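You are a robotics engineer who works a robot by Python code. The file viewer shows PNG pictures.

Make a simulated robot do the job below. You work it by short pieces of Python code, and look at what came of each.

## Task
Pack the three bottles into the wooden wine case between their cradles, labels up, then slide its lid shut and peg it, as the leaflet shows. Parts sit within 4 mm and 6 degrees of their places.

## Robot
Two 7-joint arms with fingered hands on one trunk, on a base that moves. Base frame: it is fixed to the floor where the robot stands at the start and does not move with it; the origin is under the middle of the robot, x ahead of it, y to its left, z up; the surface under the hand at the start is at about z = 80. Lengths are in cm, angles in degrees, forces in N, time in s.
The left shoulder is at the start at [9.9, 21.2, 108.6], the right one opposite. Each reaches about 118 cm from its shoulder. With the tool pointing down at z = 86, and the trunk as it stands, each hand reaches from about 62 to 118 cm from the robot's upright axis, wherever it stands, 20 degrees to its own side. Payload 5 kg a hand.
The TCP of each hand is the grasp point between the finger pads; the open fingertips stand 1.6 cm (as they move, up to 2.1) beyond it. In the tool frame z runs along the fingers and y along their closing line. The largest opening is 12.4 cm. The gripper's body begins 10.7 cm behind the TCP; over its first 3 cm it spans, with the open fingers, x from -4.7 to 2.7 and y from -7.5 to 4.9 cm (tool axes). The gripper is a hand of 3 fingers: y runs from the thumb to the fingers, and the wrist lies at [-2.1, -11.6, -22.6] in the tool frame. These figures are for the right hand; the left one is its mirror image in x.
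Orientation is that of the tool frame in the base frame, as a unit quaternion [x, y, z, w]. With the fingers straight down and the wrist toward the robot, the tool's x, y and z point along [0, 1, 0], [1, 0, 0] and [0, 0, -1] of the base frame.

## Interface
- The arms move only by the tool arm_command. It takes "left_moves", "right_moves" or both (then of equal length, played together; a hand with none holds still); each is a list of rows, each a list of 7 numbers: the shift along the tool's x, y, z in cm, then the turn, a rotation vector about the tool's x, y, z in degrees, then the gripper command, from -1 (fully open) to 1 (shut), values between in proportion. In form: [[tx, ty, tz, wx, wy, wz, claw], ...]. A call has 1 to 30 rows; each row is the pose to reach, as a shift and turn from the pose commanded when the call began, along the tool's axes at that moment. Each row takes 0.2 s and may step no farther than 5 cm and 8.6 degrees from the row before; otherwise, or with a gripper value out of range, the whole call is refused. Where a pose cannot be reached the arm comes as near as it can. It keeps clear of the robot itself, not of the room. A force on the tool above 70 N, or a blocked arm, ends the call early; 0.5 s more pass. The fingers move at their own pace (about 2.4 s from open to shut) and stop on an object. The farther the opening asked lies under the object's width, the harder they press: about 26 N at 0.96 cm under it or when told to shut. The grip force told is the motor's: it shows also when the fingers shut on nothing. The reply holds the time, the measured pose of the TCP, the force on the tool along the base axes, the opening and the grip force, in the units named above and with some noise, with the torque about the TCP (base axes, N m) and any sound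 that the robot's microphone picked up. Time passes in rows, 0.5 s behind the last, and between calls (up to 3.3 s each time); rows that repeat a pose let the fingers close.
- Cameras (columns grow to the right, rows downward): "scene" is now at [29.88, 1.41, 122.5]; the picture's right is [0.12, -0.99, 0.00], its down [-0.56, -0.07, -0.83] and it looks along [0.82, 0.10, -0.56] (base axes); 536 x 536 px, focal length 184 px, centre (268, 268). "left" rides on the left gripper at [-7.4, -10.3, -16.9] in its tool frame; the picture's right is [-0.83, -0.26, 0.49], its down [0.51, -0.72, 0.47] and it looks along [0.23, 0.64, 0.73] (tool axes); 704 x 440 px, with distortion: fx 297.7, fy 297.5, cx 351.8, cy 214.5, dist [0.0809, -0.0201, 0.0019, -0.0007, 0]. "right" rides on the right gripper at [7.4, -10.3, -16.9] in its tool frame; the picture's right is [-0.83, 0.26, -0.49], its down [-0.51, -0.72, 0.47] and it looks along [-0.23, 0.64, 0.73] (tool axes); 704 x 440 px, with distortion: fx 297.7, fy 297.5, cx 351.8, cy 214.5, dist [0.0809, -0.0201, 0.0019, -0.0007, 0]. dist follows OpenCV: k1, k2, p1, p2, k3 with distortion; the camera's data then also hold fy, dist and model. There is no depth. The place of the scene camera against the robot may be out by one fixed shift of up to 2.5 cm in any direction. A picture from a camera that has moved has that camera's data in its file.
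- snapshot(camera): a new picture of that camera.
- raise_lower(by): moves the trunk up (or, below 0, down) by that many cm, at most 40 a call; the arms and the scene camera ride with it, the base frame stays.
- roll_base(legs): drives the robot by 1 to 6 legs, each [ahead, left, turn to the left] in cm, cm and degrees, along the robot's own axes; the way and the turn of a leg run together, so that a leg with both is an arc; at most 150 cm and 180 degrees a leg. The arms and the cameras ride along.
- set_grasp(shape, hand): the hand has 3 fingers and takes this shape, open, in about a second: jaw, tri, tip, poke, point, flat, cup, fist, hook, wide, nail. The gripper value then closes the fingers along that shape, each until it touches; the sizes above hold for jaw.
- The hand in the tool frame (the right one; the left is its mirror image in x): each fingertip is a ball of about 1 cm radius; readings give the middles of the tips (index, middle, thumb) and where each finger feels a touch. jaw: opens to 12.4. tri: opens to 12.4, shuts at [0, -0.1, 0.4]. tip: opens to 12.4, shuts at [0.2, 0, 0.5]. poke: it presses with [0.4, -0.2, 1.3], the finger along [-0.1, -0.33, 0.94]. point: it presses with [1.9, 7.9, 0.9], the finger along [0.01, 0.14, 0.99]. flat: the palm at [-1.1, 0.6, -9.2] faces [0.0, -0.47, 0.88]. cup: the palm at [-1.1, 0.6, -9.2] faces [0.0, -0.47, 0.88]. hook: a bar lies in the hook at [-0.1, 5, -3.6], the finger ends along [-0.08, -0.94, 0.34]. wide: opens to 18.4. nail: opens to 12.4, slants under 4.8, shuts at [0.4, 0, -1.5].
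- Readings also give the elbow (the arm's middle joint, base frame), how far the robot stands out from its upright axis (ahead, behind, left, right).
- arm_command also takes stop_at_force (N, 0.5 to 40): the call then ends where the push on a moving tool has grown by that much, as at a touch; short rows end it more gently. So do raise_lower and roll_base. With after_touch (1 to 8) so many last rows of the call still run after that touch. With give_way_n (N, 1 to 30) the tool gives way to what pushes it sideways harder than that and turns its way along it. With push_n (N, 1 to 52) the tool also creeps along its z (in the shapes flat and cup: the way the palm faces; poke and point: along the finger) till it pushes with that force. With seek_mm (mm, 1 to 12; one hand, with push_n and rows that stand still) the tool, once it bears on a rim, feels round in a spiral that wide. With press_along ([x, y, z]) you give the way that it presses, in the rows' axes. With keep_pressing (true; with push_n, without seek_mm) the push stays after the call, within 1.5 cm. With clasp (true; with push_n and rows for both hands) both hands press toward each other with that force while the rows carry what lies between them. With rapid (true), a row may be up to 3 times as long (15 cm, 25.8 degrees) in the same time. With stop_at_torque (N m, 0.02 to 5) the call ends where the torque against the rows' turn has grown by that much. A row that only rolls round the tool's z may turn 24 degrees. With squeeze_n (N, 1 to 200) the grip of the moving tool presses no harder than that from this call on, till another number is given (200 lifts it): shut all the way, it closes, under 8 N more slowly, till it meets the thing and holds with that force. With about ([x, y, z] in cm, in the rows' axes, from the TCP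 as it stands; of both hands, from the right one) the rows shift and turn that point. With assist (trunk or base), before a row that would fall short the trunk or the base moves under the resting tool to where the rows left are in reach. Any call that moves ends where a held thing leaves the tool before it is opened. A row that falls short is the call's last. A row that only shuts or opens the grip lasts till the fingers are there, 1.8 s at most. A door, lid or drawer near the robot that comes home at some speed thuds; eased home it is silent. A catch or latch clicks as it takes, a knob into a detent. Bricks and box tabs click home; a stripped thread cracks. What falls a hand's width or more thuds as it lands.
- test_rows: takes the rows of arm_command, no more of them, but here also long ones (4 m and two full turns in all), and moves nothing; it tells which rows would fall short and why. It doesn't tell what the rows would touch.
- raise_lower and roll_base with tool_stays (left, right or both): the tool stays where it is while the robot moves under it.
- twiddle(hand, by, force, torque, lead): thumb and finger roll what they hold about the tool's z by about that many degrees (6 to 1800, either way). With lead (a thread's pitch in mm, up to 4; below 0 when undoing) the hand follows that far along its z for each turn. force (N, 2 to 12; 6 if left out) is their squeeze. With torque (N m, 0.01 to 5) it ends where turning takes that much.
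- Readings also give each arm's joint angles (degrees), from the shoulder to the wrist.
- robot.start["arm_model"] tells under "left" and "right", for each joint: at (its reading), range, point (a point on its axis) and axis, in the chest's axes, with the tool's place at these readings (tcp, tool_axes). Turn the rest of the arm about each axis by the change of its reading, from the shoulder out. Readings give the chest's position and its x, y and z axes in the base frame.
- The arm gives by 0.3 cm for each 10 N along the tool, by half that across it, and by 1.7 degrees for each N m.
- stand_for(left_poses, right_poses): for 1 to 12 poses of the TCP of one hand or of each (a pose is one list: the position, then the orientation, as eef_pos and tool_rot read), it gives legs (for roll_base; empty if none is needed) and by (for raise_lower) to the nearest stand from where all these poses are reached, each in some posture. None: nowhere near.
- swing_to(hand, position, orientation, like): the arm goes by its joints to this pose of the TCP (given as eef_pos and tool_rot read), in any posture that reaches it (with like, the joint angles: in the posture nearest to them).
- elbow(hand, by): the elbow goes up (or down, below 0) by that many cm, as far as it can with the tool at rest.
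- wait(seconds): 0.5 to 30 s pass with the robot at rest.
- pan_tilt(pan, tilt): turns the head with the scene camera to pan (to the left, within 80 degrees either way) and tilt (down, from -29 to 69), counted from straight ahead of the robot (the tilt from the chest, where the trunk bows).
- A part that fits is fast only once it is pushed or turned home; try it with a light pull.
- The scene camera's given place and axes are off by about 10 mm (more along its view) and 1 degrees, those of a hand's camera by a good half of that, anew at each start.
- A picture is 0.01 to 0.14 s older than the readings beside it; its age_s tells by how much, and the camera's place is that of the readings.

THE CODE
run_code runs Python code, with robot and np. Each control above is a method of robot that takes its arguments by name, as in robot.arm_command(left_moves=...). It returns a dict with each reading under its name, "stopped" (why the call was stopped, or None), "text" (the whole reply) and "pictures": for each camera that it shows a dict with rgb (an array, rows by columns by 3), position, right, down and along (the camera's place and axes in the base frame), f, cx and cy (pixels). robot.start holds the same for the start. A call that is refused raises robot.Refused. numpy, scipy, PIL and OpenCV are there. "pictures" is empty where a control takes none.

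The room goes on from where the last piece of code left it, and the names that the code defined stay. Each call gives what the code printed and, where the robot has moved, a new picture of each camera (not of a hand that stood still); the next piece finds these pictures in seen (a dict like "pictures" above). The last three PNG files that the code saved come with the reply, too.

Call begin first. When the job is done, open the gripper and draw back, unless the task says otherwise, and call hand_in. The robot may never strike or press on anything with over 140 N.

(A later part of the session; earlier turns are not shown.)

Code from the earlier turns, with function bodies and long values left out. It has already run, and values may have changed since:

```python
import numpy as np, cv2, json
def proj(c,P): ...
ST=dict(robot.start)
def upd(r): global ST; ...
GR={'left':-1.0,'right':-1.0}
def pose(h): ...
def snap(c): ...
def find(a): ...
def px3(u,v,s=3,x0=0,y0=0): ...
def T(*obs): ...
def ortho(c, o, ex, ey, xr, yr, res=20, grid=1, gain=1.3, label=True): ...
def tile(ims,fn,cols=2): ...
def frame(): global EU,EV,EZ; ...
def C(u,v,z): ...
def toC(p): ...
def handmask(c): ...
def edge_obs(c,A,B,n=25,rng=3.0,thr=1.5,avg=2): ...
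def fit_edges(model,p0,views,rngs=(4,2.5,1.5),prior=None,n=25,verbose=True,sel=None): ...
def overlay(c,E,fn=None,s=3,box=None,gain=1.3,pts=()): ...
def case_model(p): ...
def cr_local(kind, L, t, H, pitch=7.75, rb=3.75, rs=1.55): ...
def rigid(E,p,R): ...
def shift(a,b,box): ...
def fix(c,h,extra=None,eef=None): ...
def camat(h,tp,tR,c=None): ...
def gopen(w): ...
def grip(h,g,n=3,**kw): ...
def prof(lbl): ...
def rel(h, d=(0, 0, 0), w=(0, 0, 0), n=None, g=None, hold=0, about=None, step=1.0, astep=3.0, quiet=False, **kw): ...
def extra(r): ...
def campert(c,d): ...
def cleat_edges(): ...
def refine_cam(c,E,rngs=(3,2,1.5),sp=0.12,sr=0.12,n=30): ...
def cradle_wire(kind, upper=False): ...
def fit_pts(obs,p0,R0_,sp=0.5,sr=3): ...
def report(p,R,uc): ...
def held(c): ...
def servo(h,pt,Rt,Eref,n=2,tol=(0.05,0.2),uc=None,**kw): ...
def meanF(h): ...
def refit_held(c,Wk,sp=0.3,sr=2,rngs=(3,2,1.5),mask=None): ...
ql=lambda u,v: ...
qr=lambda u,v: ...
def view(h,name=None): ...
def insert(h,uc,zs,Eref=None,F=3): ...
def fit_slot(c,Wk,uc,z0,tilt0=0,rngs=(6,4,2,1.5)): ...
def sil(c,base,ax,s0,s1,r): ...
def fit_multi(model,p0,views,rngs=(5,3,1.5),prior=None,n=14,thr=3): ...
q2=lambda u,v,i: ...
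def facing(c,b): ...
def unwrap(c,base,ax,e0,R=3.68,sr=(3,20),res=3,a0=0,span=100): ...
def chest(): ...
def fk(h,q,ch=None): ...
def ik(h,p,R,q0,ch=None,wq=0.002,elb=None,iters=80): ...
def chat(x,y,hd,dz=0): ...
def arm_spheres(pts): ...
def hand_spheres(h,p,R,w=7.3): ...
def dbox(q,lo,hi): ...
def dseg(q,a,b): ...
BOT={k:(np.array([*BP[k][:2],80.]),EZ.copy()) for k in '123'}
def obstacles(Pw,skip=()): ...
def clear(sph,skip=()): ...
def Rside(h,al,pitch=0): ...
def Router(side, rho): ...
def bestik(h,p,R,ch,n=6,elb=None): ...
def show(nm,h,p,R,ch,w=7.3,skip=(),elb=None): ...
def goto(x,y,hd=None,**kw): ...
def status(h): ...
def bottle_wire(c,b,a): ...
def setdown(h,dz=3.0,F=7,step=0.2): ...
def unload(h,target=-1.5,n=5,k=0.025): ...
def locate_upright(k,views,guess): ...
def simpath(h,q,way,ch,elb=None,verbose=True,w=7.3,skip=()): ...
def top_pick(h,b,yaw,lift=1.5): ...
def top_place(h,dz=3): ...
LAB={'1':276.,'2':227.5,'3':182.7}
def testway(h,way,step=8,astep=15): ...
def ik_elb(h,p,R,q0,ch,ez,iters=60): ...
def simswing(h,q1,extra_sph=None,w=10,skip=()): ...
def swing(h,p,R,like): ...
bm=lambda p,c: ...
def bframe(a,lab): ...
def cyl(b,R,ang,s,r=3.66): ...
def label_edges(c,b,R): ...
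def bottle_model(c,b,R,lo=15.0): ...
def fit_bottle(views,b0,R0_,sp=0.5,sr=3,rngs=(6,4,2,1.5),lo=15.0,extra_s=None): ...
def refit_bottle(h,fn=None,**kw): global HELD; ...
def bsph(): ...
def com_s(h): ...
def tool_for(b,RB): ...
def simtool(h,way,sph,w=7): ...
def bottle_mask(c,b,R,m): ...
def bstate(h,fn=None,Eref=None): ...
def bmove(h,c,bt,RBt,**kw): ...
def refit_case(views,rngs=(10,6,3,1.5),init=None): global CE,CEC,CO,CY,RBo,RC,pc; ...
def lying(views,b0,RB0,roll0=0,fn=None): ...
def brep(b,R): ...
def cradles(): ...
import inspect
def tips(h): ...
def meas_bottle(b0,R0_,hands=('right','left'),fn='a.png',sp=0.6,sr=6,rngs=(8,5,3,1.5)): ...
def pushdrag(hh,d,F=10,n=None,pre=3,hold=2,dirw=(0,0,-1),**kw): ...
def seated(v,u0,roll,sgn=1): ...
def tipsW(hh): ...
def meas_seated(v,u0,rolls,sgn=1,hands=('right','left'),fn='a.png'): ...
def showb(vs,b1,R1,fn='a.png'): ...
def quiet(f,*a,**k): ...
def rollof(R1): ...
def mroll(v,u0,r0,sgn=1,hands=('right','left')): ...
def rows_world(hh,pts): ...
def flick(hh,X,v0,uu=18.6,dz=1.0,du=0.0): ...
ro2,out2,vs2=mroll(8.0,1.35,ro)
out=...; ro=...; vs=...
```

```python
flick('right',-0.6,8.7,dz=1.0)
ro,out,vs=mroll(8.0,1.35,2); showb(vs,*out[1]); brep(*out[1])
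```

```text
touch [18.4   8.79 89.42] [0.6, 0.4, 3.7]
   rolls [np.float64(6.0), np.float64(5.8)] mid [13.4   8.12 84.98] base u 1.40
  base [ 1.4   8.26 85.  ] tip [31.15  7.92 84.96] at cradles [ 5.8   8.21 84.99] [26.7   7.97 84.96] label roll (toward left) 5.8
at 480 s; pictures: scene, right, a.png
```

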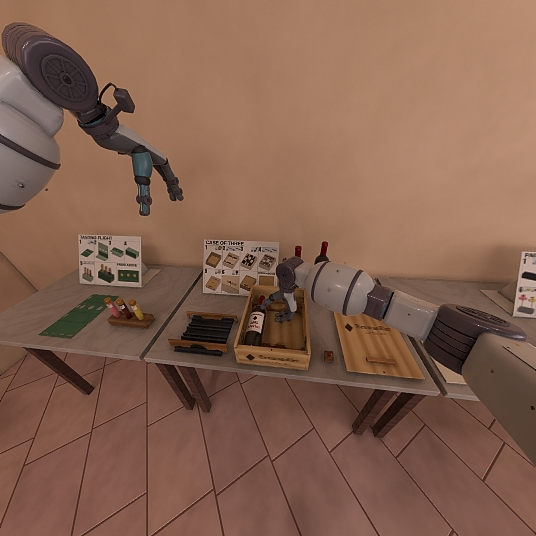

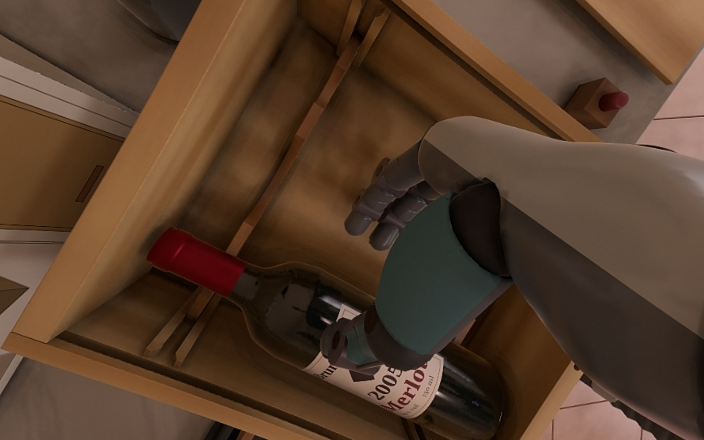

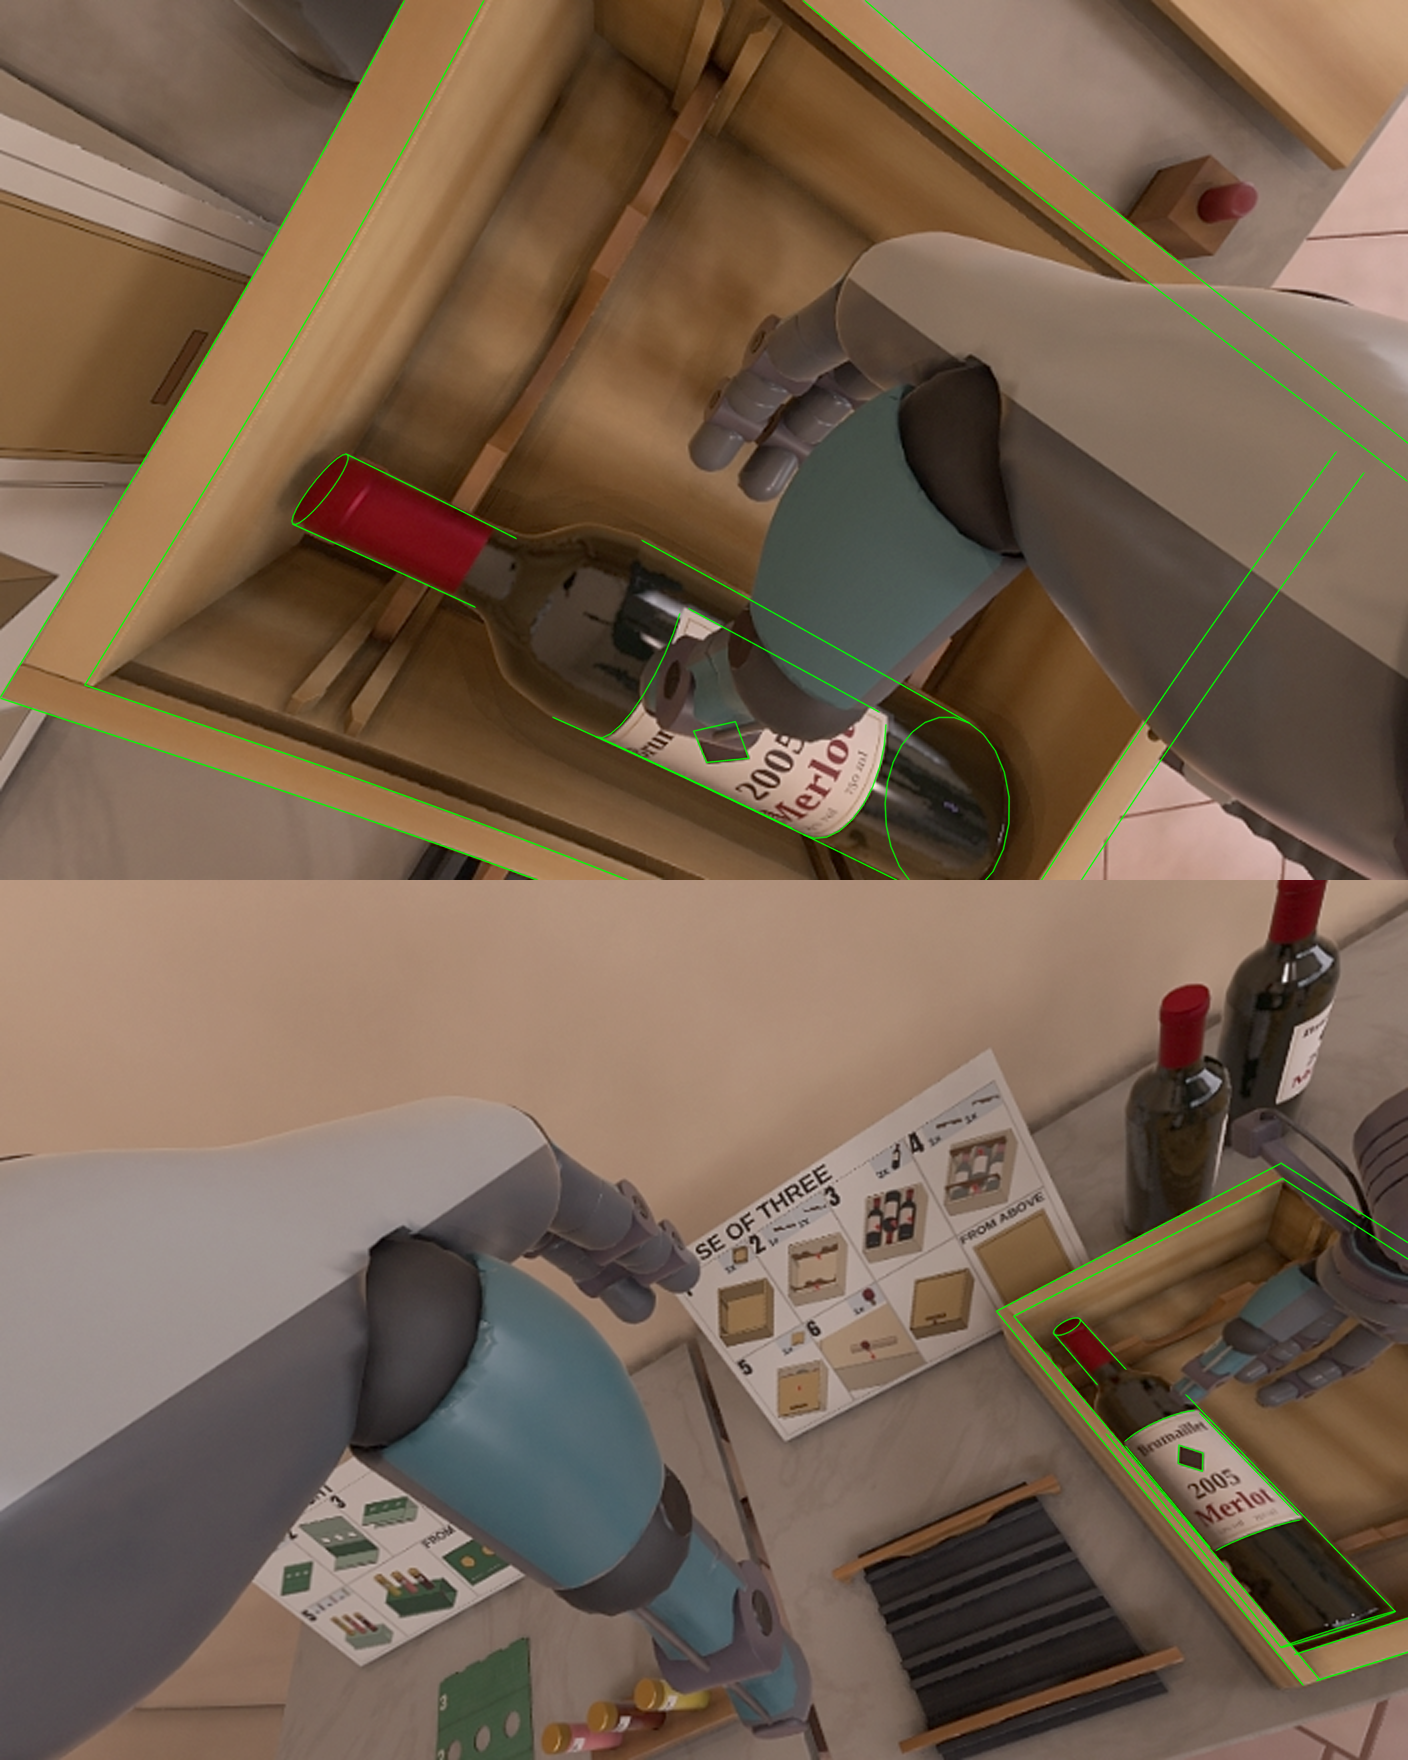

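```python
def diamond_roll(c,v,u0,sgn=1,z=85.02):
    A=np.arange(-45,45.1,0.5); I=np.zeros(len(A))
    for s in (12.8,13.0,13.2):
        Pw=C(u0,v,z)+s*sgn*EU+3.66*(np.cos(np.radians(A))[:,None]*EZ+np.sin(np.radians(A))[:,None]*EV)
        uv=proj(c,Pw).astype(np.float32); I+=cv2.remap(c['rgb'].astype(np.float32).mean(2),uv[:,0][None],uv[:,1][None],cv2.INTER_LINEAR)[0]/3
    k=np.r_[np.ones(14)/28,np.zeros(10),-np.ones(33)/33,np.zeros(10),np.ones(14)/28]
    sc=np.convolve(I,k,'same'); sc[:41]=-99; sc[-41:]=-99; i=np.argmax(sc)
    j=np.arange(max(0,i-36),min(len(A),i+37)); w=np.clip(0.8*np.percentile(I[j],90)-I[j],0,None)
    return float((A[j]*w).sum()/w.sum())
print(diamond_roll(vs[1],8.1,1.4))
for X in (-0.8,-0.95,-1.1):
    flick('right',X,8.7,dz=1.0)
    d0=diamond_roll(view('left'),8.05,1.4); print(X,'diamond',d0)
    ro,out,vs=mroll(8.05,1.4,d0)
    if ro<3.5: break
showb(vs,*out[1]); brep(*out[1])
```

```text
6.401841501069278
  touch [18.58  8.68 89.6 ] [-0.8, 0.8, 3.6]
-0.8 diamond 5.178594728058442
   rolls [np.float64(6.2), np.float64(6.0)] mid [13.44  8.15 84.93] base u 1.44
  touch [18.46  8.84 89.49] [0.1, 0.6, 2.0]
-0.95 diamond 2.2089590781892854
   rolls [np.float64(3.2), np.float64(3.1)] mid [13.47  8.15 84.95] base u 1.47
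  base [ 1.47  8.31 84.92] tip [31.22  7.93 84.99] at cradles [ 5.87  8.26 84.93] [26.77  7.99 84.98] label roll (toward left) 3.1
at 496 s; pictures: scene, a.png
```

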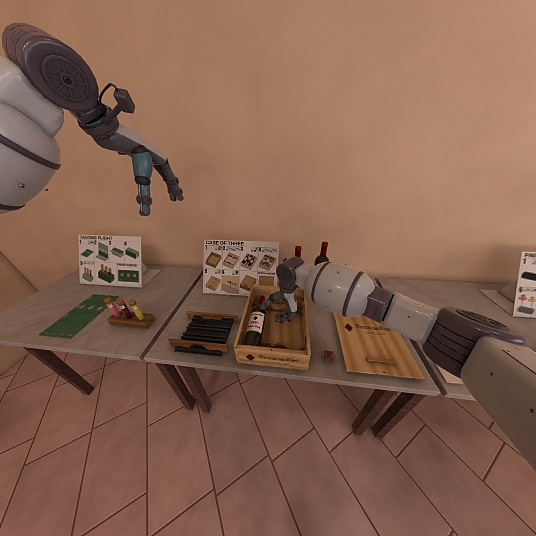

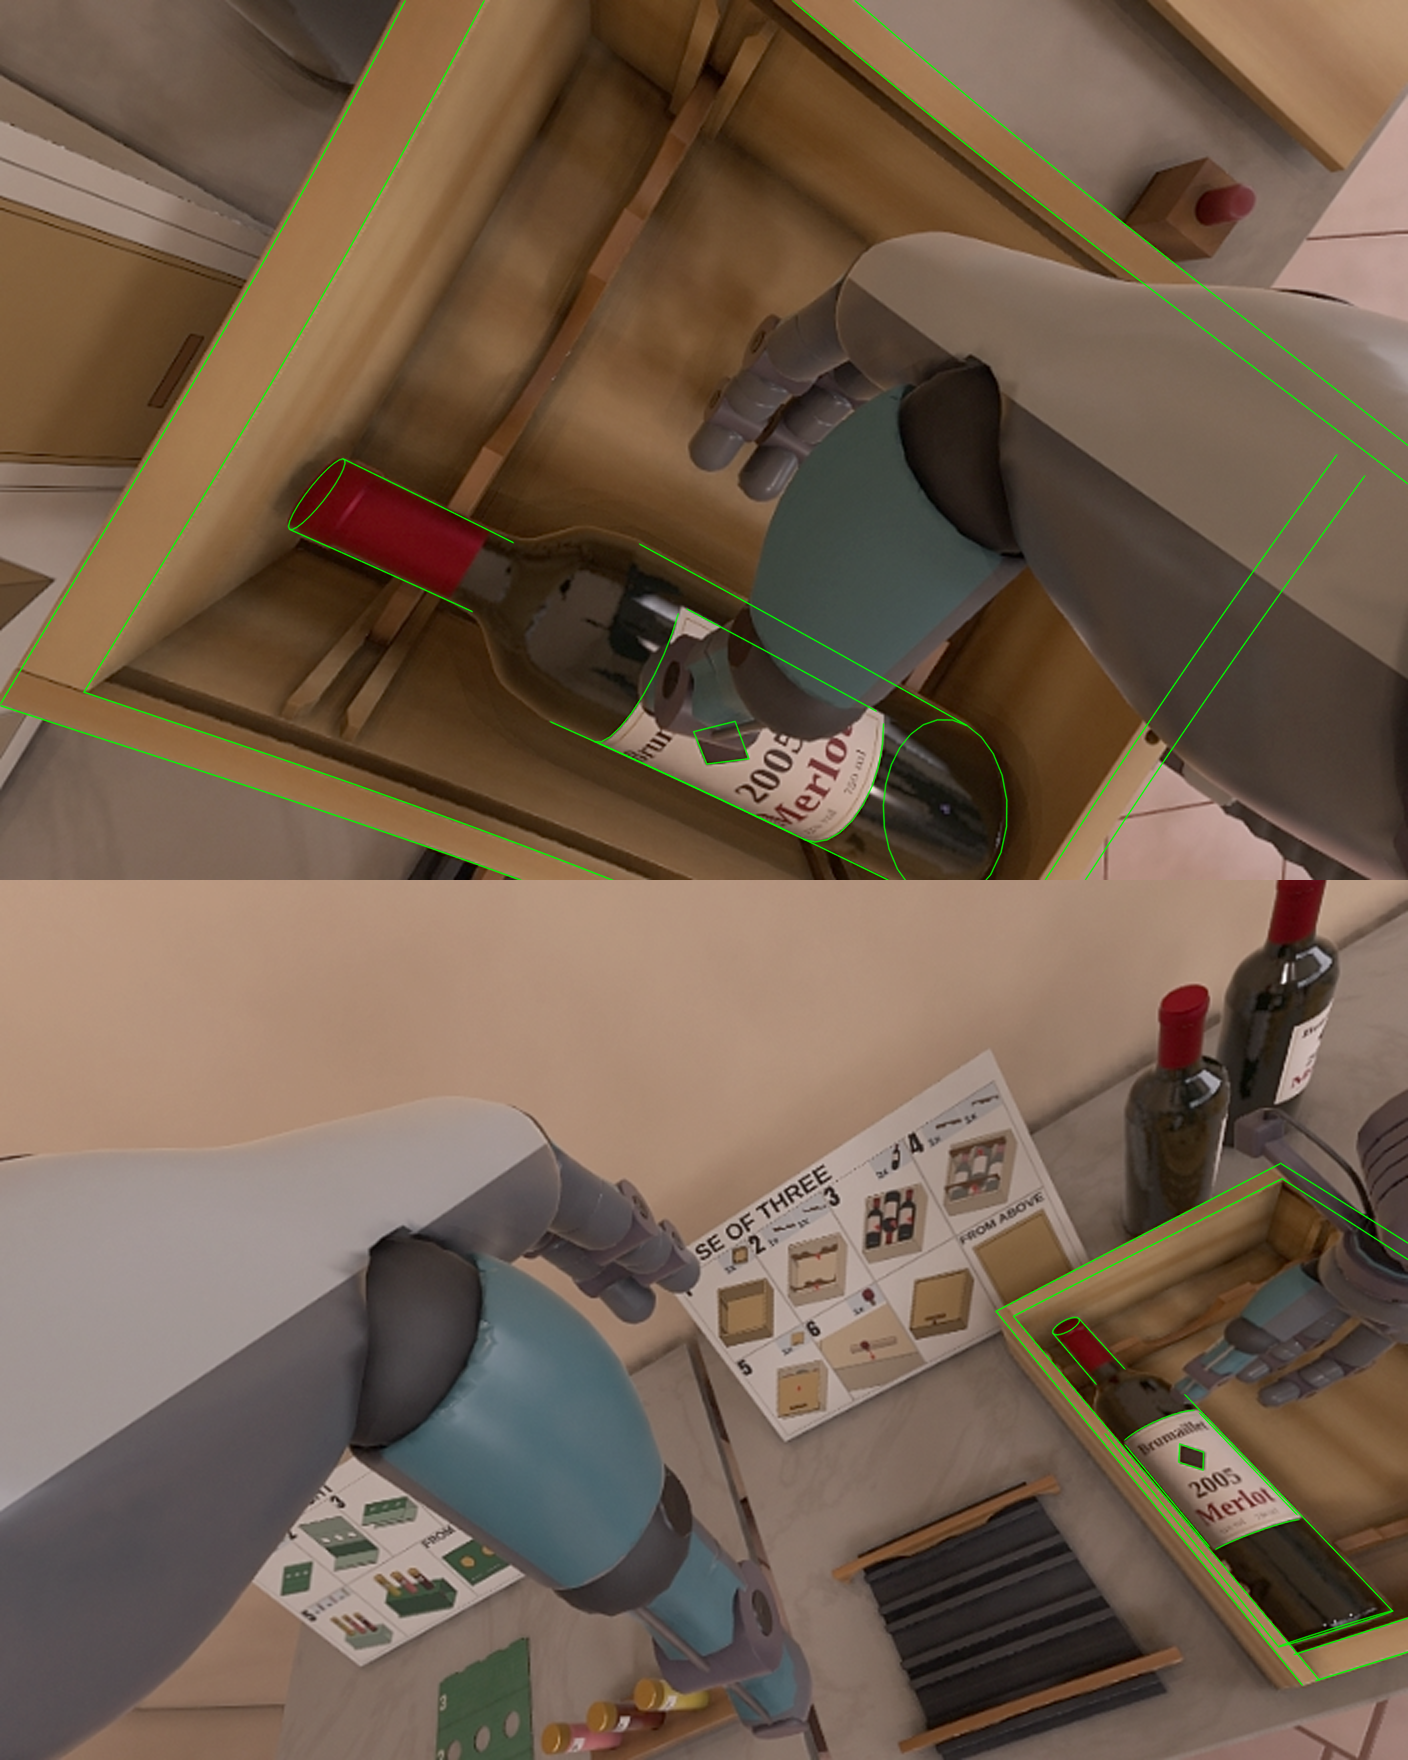

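```python
flick('right',-0.92,8.7,dz=1.0)
d0=diamond_roll(view('left'),8.05,1.4); print('diamond',d0)
ro,out,vs=mroll(8.05,1.4,d0); showb(vs,*out[1]); brep(*out[1])
```

```text
touch [18.63  8.63 89.51] [0.5, 0.6, 2.0]
diamond -8.104448548664108
   rolls [np.float64(-4.0), np.float64(-4.2)] mid [13.46  7.95 84.98] base u 1.46
  base [ 1.46  7.99 84.96] tip [31.21  7.91 84.99] at cradles [ 5.86  7.98 84.97] [26.76  7.92 84.99] label roll (toward left) -4.2
at 506 s; pictures: scene, a.png
```

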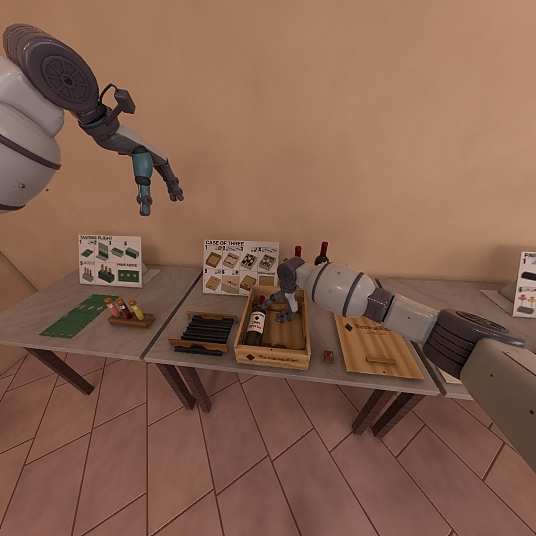

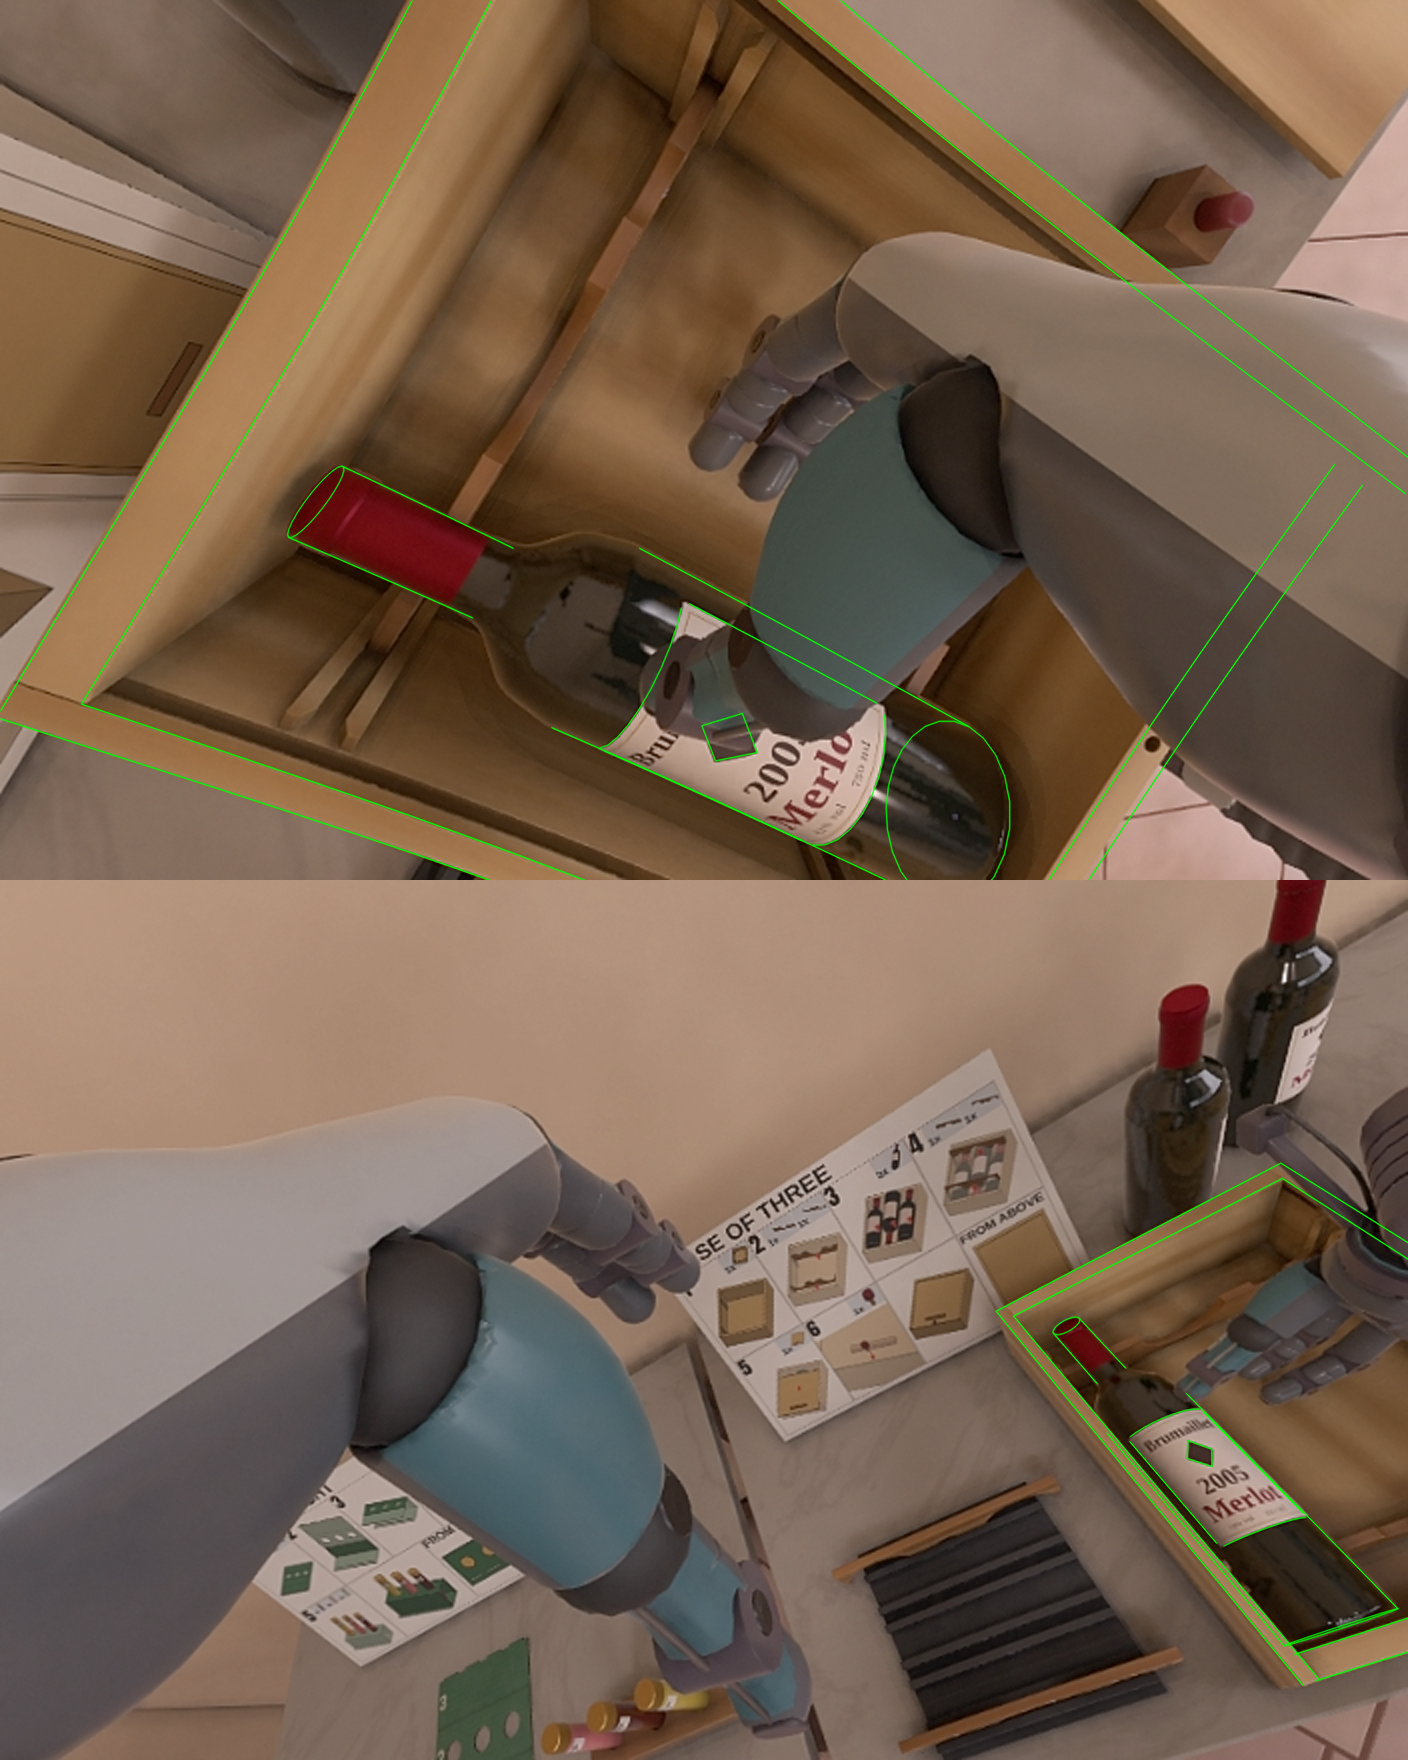

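```python
flick('right',0.98,8.3,dz=1.0)
d0=diamond_roll(view('left'),8.05,1.4); print('diamond',d0)
ro,out,vs=mroll(8.05,1.4,d0); showb(vs,*out[1]); brep(*out[1])
```

```text
touch [18.65  8.46 89.59] [1.0, 0.8, 3.6]
diamond -5.523311829046367
   rolls [np.float64(-1.6), np.float64(-1.8)] mid [13.38  7.91 85.03] base u 1.38
  base [ 1.39  7.92 85.12] tip [31.13  7.9  84.89] at cradles [ 5.79  7.92 85.09] [26.68  7.9  84.93] label roll (toward left) -1.8
at 515 s; pictures: scene, right, a.png
```

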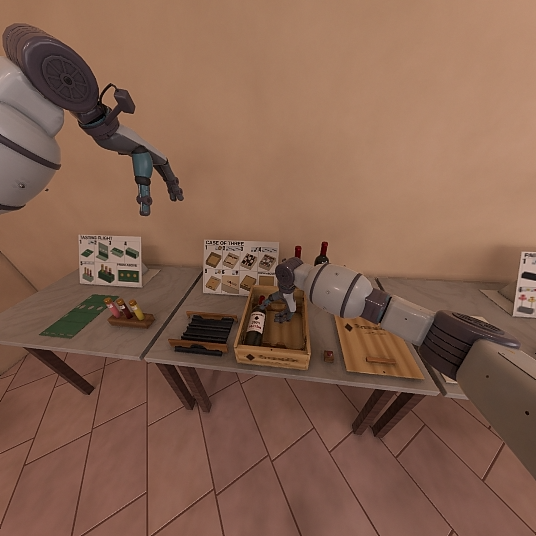

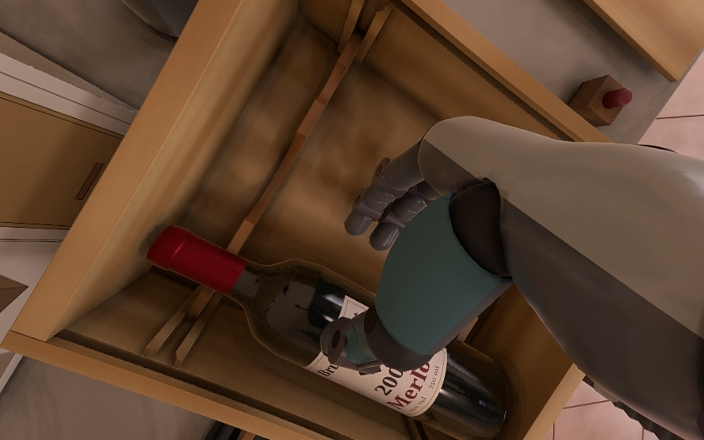

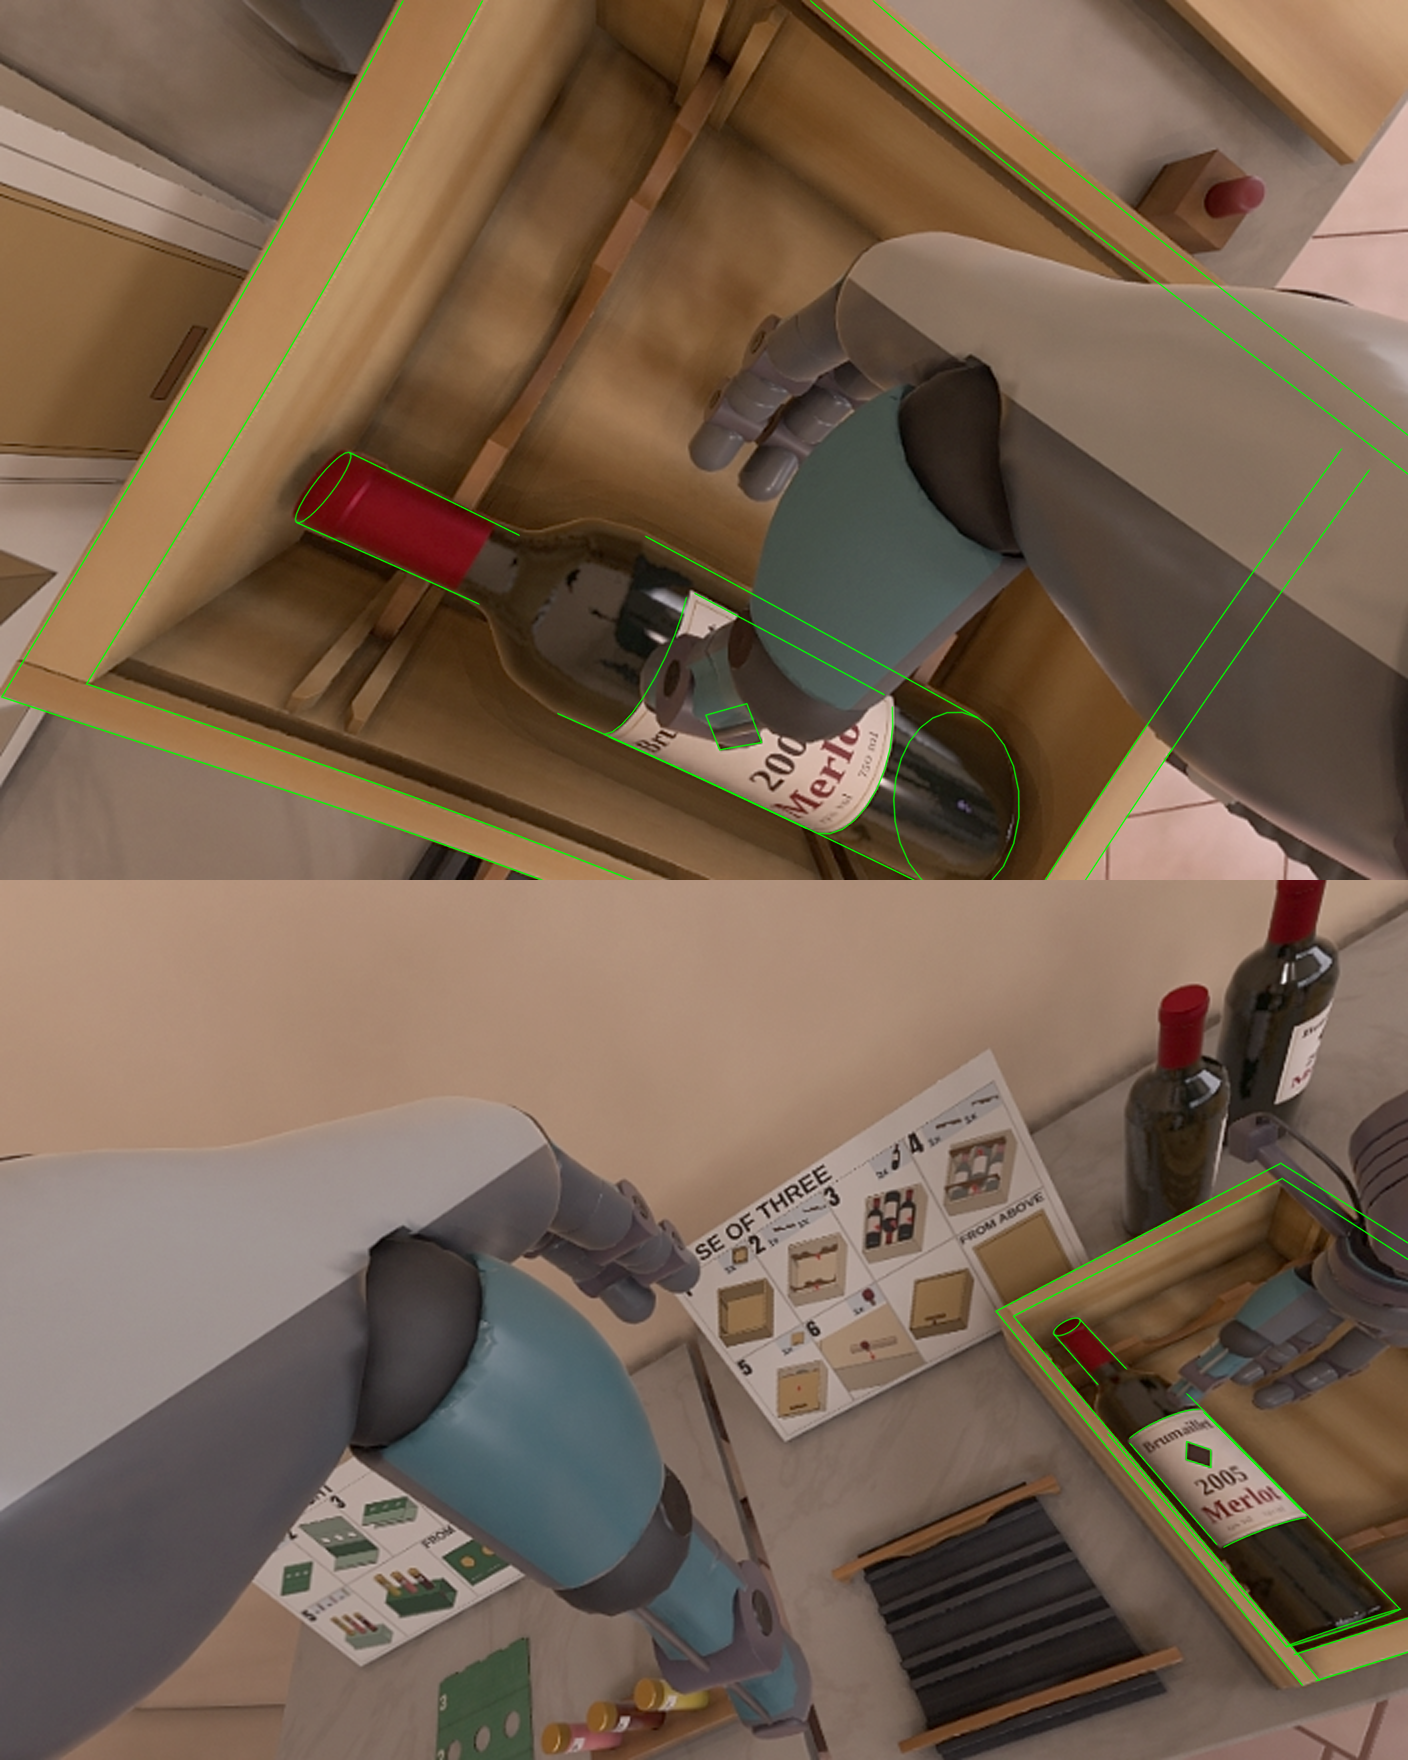

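```python
B3=out[1]
r=rel('right',np.array([0,0,14])-3*EV,step=2.5,hold=1); status('right'); status('left')
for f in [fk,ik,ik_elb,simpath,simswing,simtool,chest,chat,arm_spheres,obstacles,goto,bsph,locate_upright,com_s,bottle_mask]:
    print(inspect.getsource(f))
print(BOT, LAB)
for hh in('left','right'): print(hh,[j['range'] for j in robot.start['arm_model'][hh]['joints']] if 'joints' in robot.start['arm_model'][hh] else robot.start['arm_model'][hh])
```

```text
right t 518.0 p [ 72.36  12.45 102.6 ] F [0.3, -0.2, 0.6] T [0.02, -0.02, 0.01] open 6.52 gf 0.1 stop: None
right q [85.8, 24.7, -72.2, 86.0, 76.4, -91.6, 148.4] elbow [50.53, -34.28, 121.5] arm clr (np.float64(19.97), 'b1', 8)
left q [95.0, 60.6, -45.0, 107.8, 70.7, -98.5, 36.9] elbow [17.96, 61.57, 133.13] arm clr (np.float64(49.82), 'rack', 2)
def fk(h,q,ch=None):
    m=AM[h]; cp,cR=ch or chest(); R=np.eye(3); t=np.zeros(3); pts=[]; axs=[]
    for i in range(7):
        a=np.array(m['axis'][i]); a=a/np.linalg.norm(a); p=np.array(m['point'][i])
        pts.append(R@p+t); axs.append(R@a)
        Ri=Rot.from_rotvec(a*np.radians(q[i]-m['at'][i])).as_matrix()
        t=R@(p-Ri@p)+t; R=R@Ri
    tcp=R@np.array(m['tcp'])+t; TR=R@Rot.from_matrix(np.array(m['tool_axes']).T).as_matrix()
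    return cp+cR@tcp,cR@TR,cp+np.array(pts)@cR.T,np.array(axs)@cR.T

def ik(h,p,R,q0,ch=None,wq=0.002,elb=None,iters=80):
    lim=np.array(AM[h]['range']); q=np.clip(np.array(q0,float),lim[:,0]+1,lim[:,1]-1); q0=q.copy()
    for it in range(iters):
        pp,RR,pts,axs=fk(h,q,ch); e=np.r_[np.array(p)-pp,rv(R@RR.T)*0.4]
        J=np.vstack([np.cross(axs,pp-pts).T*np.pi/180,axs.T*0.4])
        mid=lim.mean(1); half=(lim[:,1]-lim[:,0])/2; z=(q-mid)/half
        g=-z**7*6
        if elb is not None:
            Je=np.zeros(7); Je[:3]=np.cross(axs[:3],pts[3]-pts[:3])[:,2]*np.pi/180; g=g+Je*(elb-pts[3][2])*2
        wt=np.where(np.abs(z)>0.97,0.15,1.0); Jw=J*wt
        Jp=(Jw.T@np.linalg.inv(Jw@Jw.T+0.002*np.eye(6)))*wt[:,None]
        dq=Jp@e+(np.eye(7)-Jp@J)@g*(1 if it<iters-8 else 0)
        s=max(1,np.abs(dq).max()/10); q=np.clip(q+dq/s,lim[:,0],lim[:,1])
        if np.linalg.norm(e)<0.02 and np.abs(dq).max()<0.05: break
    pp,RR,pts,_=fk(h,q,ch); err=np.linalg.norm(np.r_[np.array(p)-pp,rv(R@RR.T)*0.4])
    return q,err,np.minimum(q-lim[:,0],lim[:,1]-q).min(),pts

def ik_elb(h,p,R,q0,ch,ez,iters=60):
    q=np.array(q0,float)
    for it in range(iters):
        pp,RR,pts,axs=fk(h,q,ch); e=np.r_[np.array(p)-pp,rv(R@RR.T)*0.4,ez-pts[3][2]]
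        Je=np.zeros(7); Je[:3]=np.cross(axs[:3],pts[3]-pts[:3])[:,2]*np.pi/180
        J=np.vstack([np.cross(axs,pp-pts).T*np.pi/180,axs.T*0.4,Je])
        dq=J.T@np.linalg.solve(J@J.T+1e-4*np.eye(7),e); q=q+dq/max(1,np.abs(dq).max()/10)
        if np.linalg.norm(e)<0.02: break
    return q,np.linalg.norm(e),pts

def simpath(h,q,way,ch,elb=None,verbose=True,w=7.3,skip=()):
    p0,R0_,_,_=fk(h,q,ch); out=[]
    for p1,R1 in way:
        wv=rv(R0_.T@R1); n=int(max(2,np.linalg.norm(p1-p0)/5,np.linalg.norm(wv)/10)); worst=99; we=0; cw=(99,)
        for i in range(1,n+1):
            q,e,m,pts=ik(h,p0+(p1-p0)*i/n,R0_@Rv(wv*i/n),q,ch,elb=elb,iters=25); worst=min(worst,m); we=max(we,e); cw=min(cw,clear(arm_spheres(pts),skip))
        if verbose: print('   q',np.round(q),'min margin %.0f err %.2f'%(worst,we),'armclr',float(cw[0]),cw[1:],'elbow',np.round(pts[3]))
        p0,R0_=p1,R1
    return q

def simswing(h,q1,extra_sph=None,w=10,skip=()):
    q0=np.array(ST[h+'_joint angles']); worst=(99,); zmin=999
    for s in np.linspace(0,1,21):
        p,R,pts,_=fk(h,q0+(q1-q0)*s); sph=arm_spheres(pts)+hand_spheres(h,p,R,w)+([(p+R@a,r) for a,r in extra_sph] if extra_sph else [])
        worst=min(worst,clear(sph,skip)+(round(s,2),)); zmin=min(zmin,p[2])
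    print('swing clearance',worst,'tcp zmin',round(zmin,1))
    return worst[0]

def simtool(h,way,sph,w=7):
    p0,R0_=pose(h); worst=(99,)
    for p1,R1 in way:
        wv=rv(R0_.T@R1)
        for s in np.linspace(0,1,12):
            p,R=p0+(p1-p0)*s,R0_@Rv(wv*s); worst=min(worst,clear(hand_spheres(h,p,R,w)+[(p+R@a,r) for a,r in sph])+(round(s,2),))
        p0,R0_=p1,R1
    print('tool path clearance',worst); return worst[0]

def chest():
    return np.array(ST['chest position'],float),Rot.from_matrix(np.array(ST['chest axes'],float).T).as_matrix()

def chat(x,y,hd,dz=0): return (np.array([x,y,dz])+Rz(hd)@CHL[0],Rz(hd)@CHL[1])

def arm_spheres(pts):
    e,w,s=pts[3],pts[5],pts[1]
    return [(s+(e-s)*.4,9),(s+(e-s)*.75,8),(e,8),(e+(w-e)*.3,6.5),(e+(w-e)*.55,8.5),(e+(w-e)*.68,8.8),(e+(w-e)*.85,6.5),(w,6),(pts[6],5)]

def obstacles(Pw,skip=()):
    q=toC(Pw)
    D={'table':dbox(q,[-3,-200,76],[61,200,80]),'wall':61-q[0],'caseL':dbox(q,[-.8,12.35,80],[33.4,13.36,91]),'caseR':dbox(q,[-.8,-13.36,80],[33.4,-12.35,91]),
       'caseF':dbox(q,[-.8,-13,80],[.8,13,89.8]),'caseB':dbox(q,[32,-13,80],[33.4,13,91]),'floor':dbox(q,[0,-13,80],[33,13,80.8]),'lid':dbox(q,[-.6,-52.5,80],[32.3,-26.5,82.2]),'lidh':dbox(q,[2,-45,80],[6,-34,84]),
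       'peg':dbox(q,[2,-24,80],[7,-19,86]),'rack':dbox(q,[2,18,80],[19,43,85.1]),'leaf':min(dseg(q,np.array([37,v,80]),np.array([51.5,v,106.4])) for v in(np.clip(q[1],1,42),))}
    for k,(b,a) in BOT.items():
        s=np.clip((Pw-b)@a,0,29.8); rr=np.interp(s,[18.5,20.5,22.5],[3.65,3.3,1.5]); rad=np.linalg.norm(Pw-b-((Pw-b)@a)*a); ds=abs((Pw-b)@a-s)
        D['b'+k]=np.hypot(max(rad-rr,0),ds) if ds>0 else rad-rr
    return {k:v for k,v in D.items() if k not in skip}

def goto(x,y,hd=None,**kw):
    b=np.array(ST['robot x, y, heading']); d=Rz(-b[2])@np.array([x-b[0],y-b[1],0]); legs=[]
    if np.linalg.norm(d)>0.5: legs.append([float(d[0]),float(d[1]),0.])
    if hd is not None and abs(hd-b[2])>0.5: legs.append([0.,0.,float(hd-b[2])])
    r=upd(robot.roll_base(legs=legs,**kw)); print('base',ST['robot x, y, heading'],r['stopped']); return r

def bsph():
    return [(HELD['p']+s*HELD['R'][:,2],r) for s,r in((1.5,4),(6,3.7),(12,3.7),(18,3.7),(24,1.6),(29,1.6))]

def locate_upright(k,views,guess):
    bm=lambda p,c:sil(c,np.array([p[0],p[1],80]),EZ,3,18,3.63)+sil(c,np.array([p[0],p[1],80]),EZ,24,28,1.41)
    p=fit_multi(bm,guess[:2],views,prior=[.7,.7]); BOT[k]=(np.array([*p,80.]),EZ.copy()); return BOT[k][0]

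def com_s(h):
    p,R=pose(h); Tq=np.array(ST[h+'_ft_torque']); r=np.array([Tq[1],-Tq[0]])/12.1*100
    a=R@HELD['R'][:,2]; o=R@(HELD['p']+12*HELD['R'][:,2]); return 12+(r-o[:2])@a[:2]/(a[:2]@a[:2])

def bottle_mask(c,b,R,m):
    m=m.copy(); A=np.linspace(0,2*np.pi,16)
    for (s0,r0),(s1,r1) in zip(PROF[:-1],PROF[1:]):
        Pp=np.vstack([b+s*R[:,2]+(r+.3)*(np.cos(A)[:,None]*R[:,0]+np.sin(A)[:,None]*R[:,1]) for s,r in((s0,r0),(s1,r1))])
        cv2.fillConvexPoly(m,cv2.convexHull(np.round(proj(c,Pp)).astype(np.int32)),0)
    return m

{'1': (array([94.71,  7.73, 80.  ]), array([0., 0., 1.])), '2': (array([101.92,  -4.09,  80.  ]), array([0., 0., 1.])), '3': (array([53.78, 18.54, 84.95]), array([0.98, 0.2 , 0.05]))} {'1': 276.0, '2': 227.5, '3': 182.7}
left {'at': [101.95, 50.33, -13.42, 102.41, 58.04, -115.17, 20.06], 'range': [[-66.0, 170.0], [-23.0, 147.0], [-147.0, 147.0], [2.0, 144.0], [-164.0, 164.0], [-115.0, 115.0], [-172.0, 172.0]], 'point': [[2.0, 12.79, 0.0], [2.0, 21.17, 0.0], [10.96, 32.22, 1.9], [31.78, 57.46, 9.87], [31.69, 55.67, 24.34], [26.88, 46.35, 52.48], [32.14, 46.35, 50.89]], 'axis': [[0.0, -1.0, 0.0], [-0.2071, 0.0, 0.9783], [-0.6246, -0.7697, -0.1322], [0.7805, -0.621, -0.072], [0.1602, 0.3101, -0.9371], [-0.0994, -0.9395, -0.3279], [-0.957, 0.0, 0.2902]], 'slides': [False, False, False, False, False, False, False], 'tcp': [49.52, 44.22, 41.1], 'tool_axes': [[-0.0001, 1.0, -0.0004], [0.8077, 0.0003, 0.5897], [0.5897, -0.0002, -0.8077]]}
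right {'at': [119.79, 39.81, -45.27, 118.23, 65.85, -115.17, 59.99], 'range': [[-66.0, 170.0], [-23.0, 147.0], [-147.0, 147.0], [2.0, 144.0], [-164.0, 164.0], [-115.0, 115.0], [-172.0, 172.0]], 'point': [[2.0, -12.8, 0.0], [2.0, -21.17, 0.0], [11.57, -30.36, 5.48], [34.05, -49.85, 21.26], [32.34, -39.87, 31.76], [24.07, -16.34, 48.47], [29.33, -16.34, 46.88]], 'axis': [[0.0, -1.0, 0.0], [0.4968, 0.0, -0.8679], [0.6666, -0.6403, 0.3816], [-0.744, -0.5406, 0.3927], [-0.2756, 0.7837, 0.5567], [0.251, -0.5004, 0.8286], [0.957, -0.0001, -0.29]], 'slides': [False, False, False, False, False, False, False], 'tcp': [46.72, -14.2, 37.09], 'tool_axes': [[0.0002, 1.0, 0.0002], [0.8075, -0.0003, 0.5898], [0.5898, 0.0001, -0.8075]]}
at 518 s; pictures: scene, right
```

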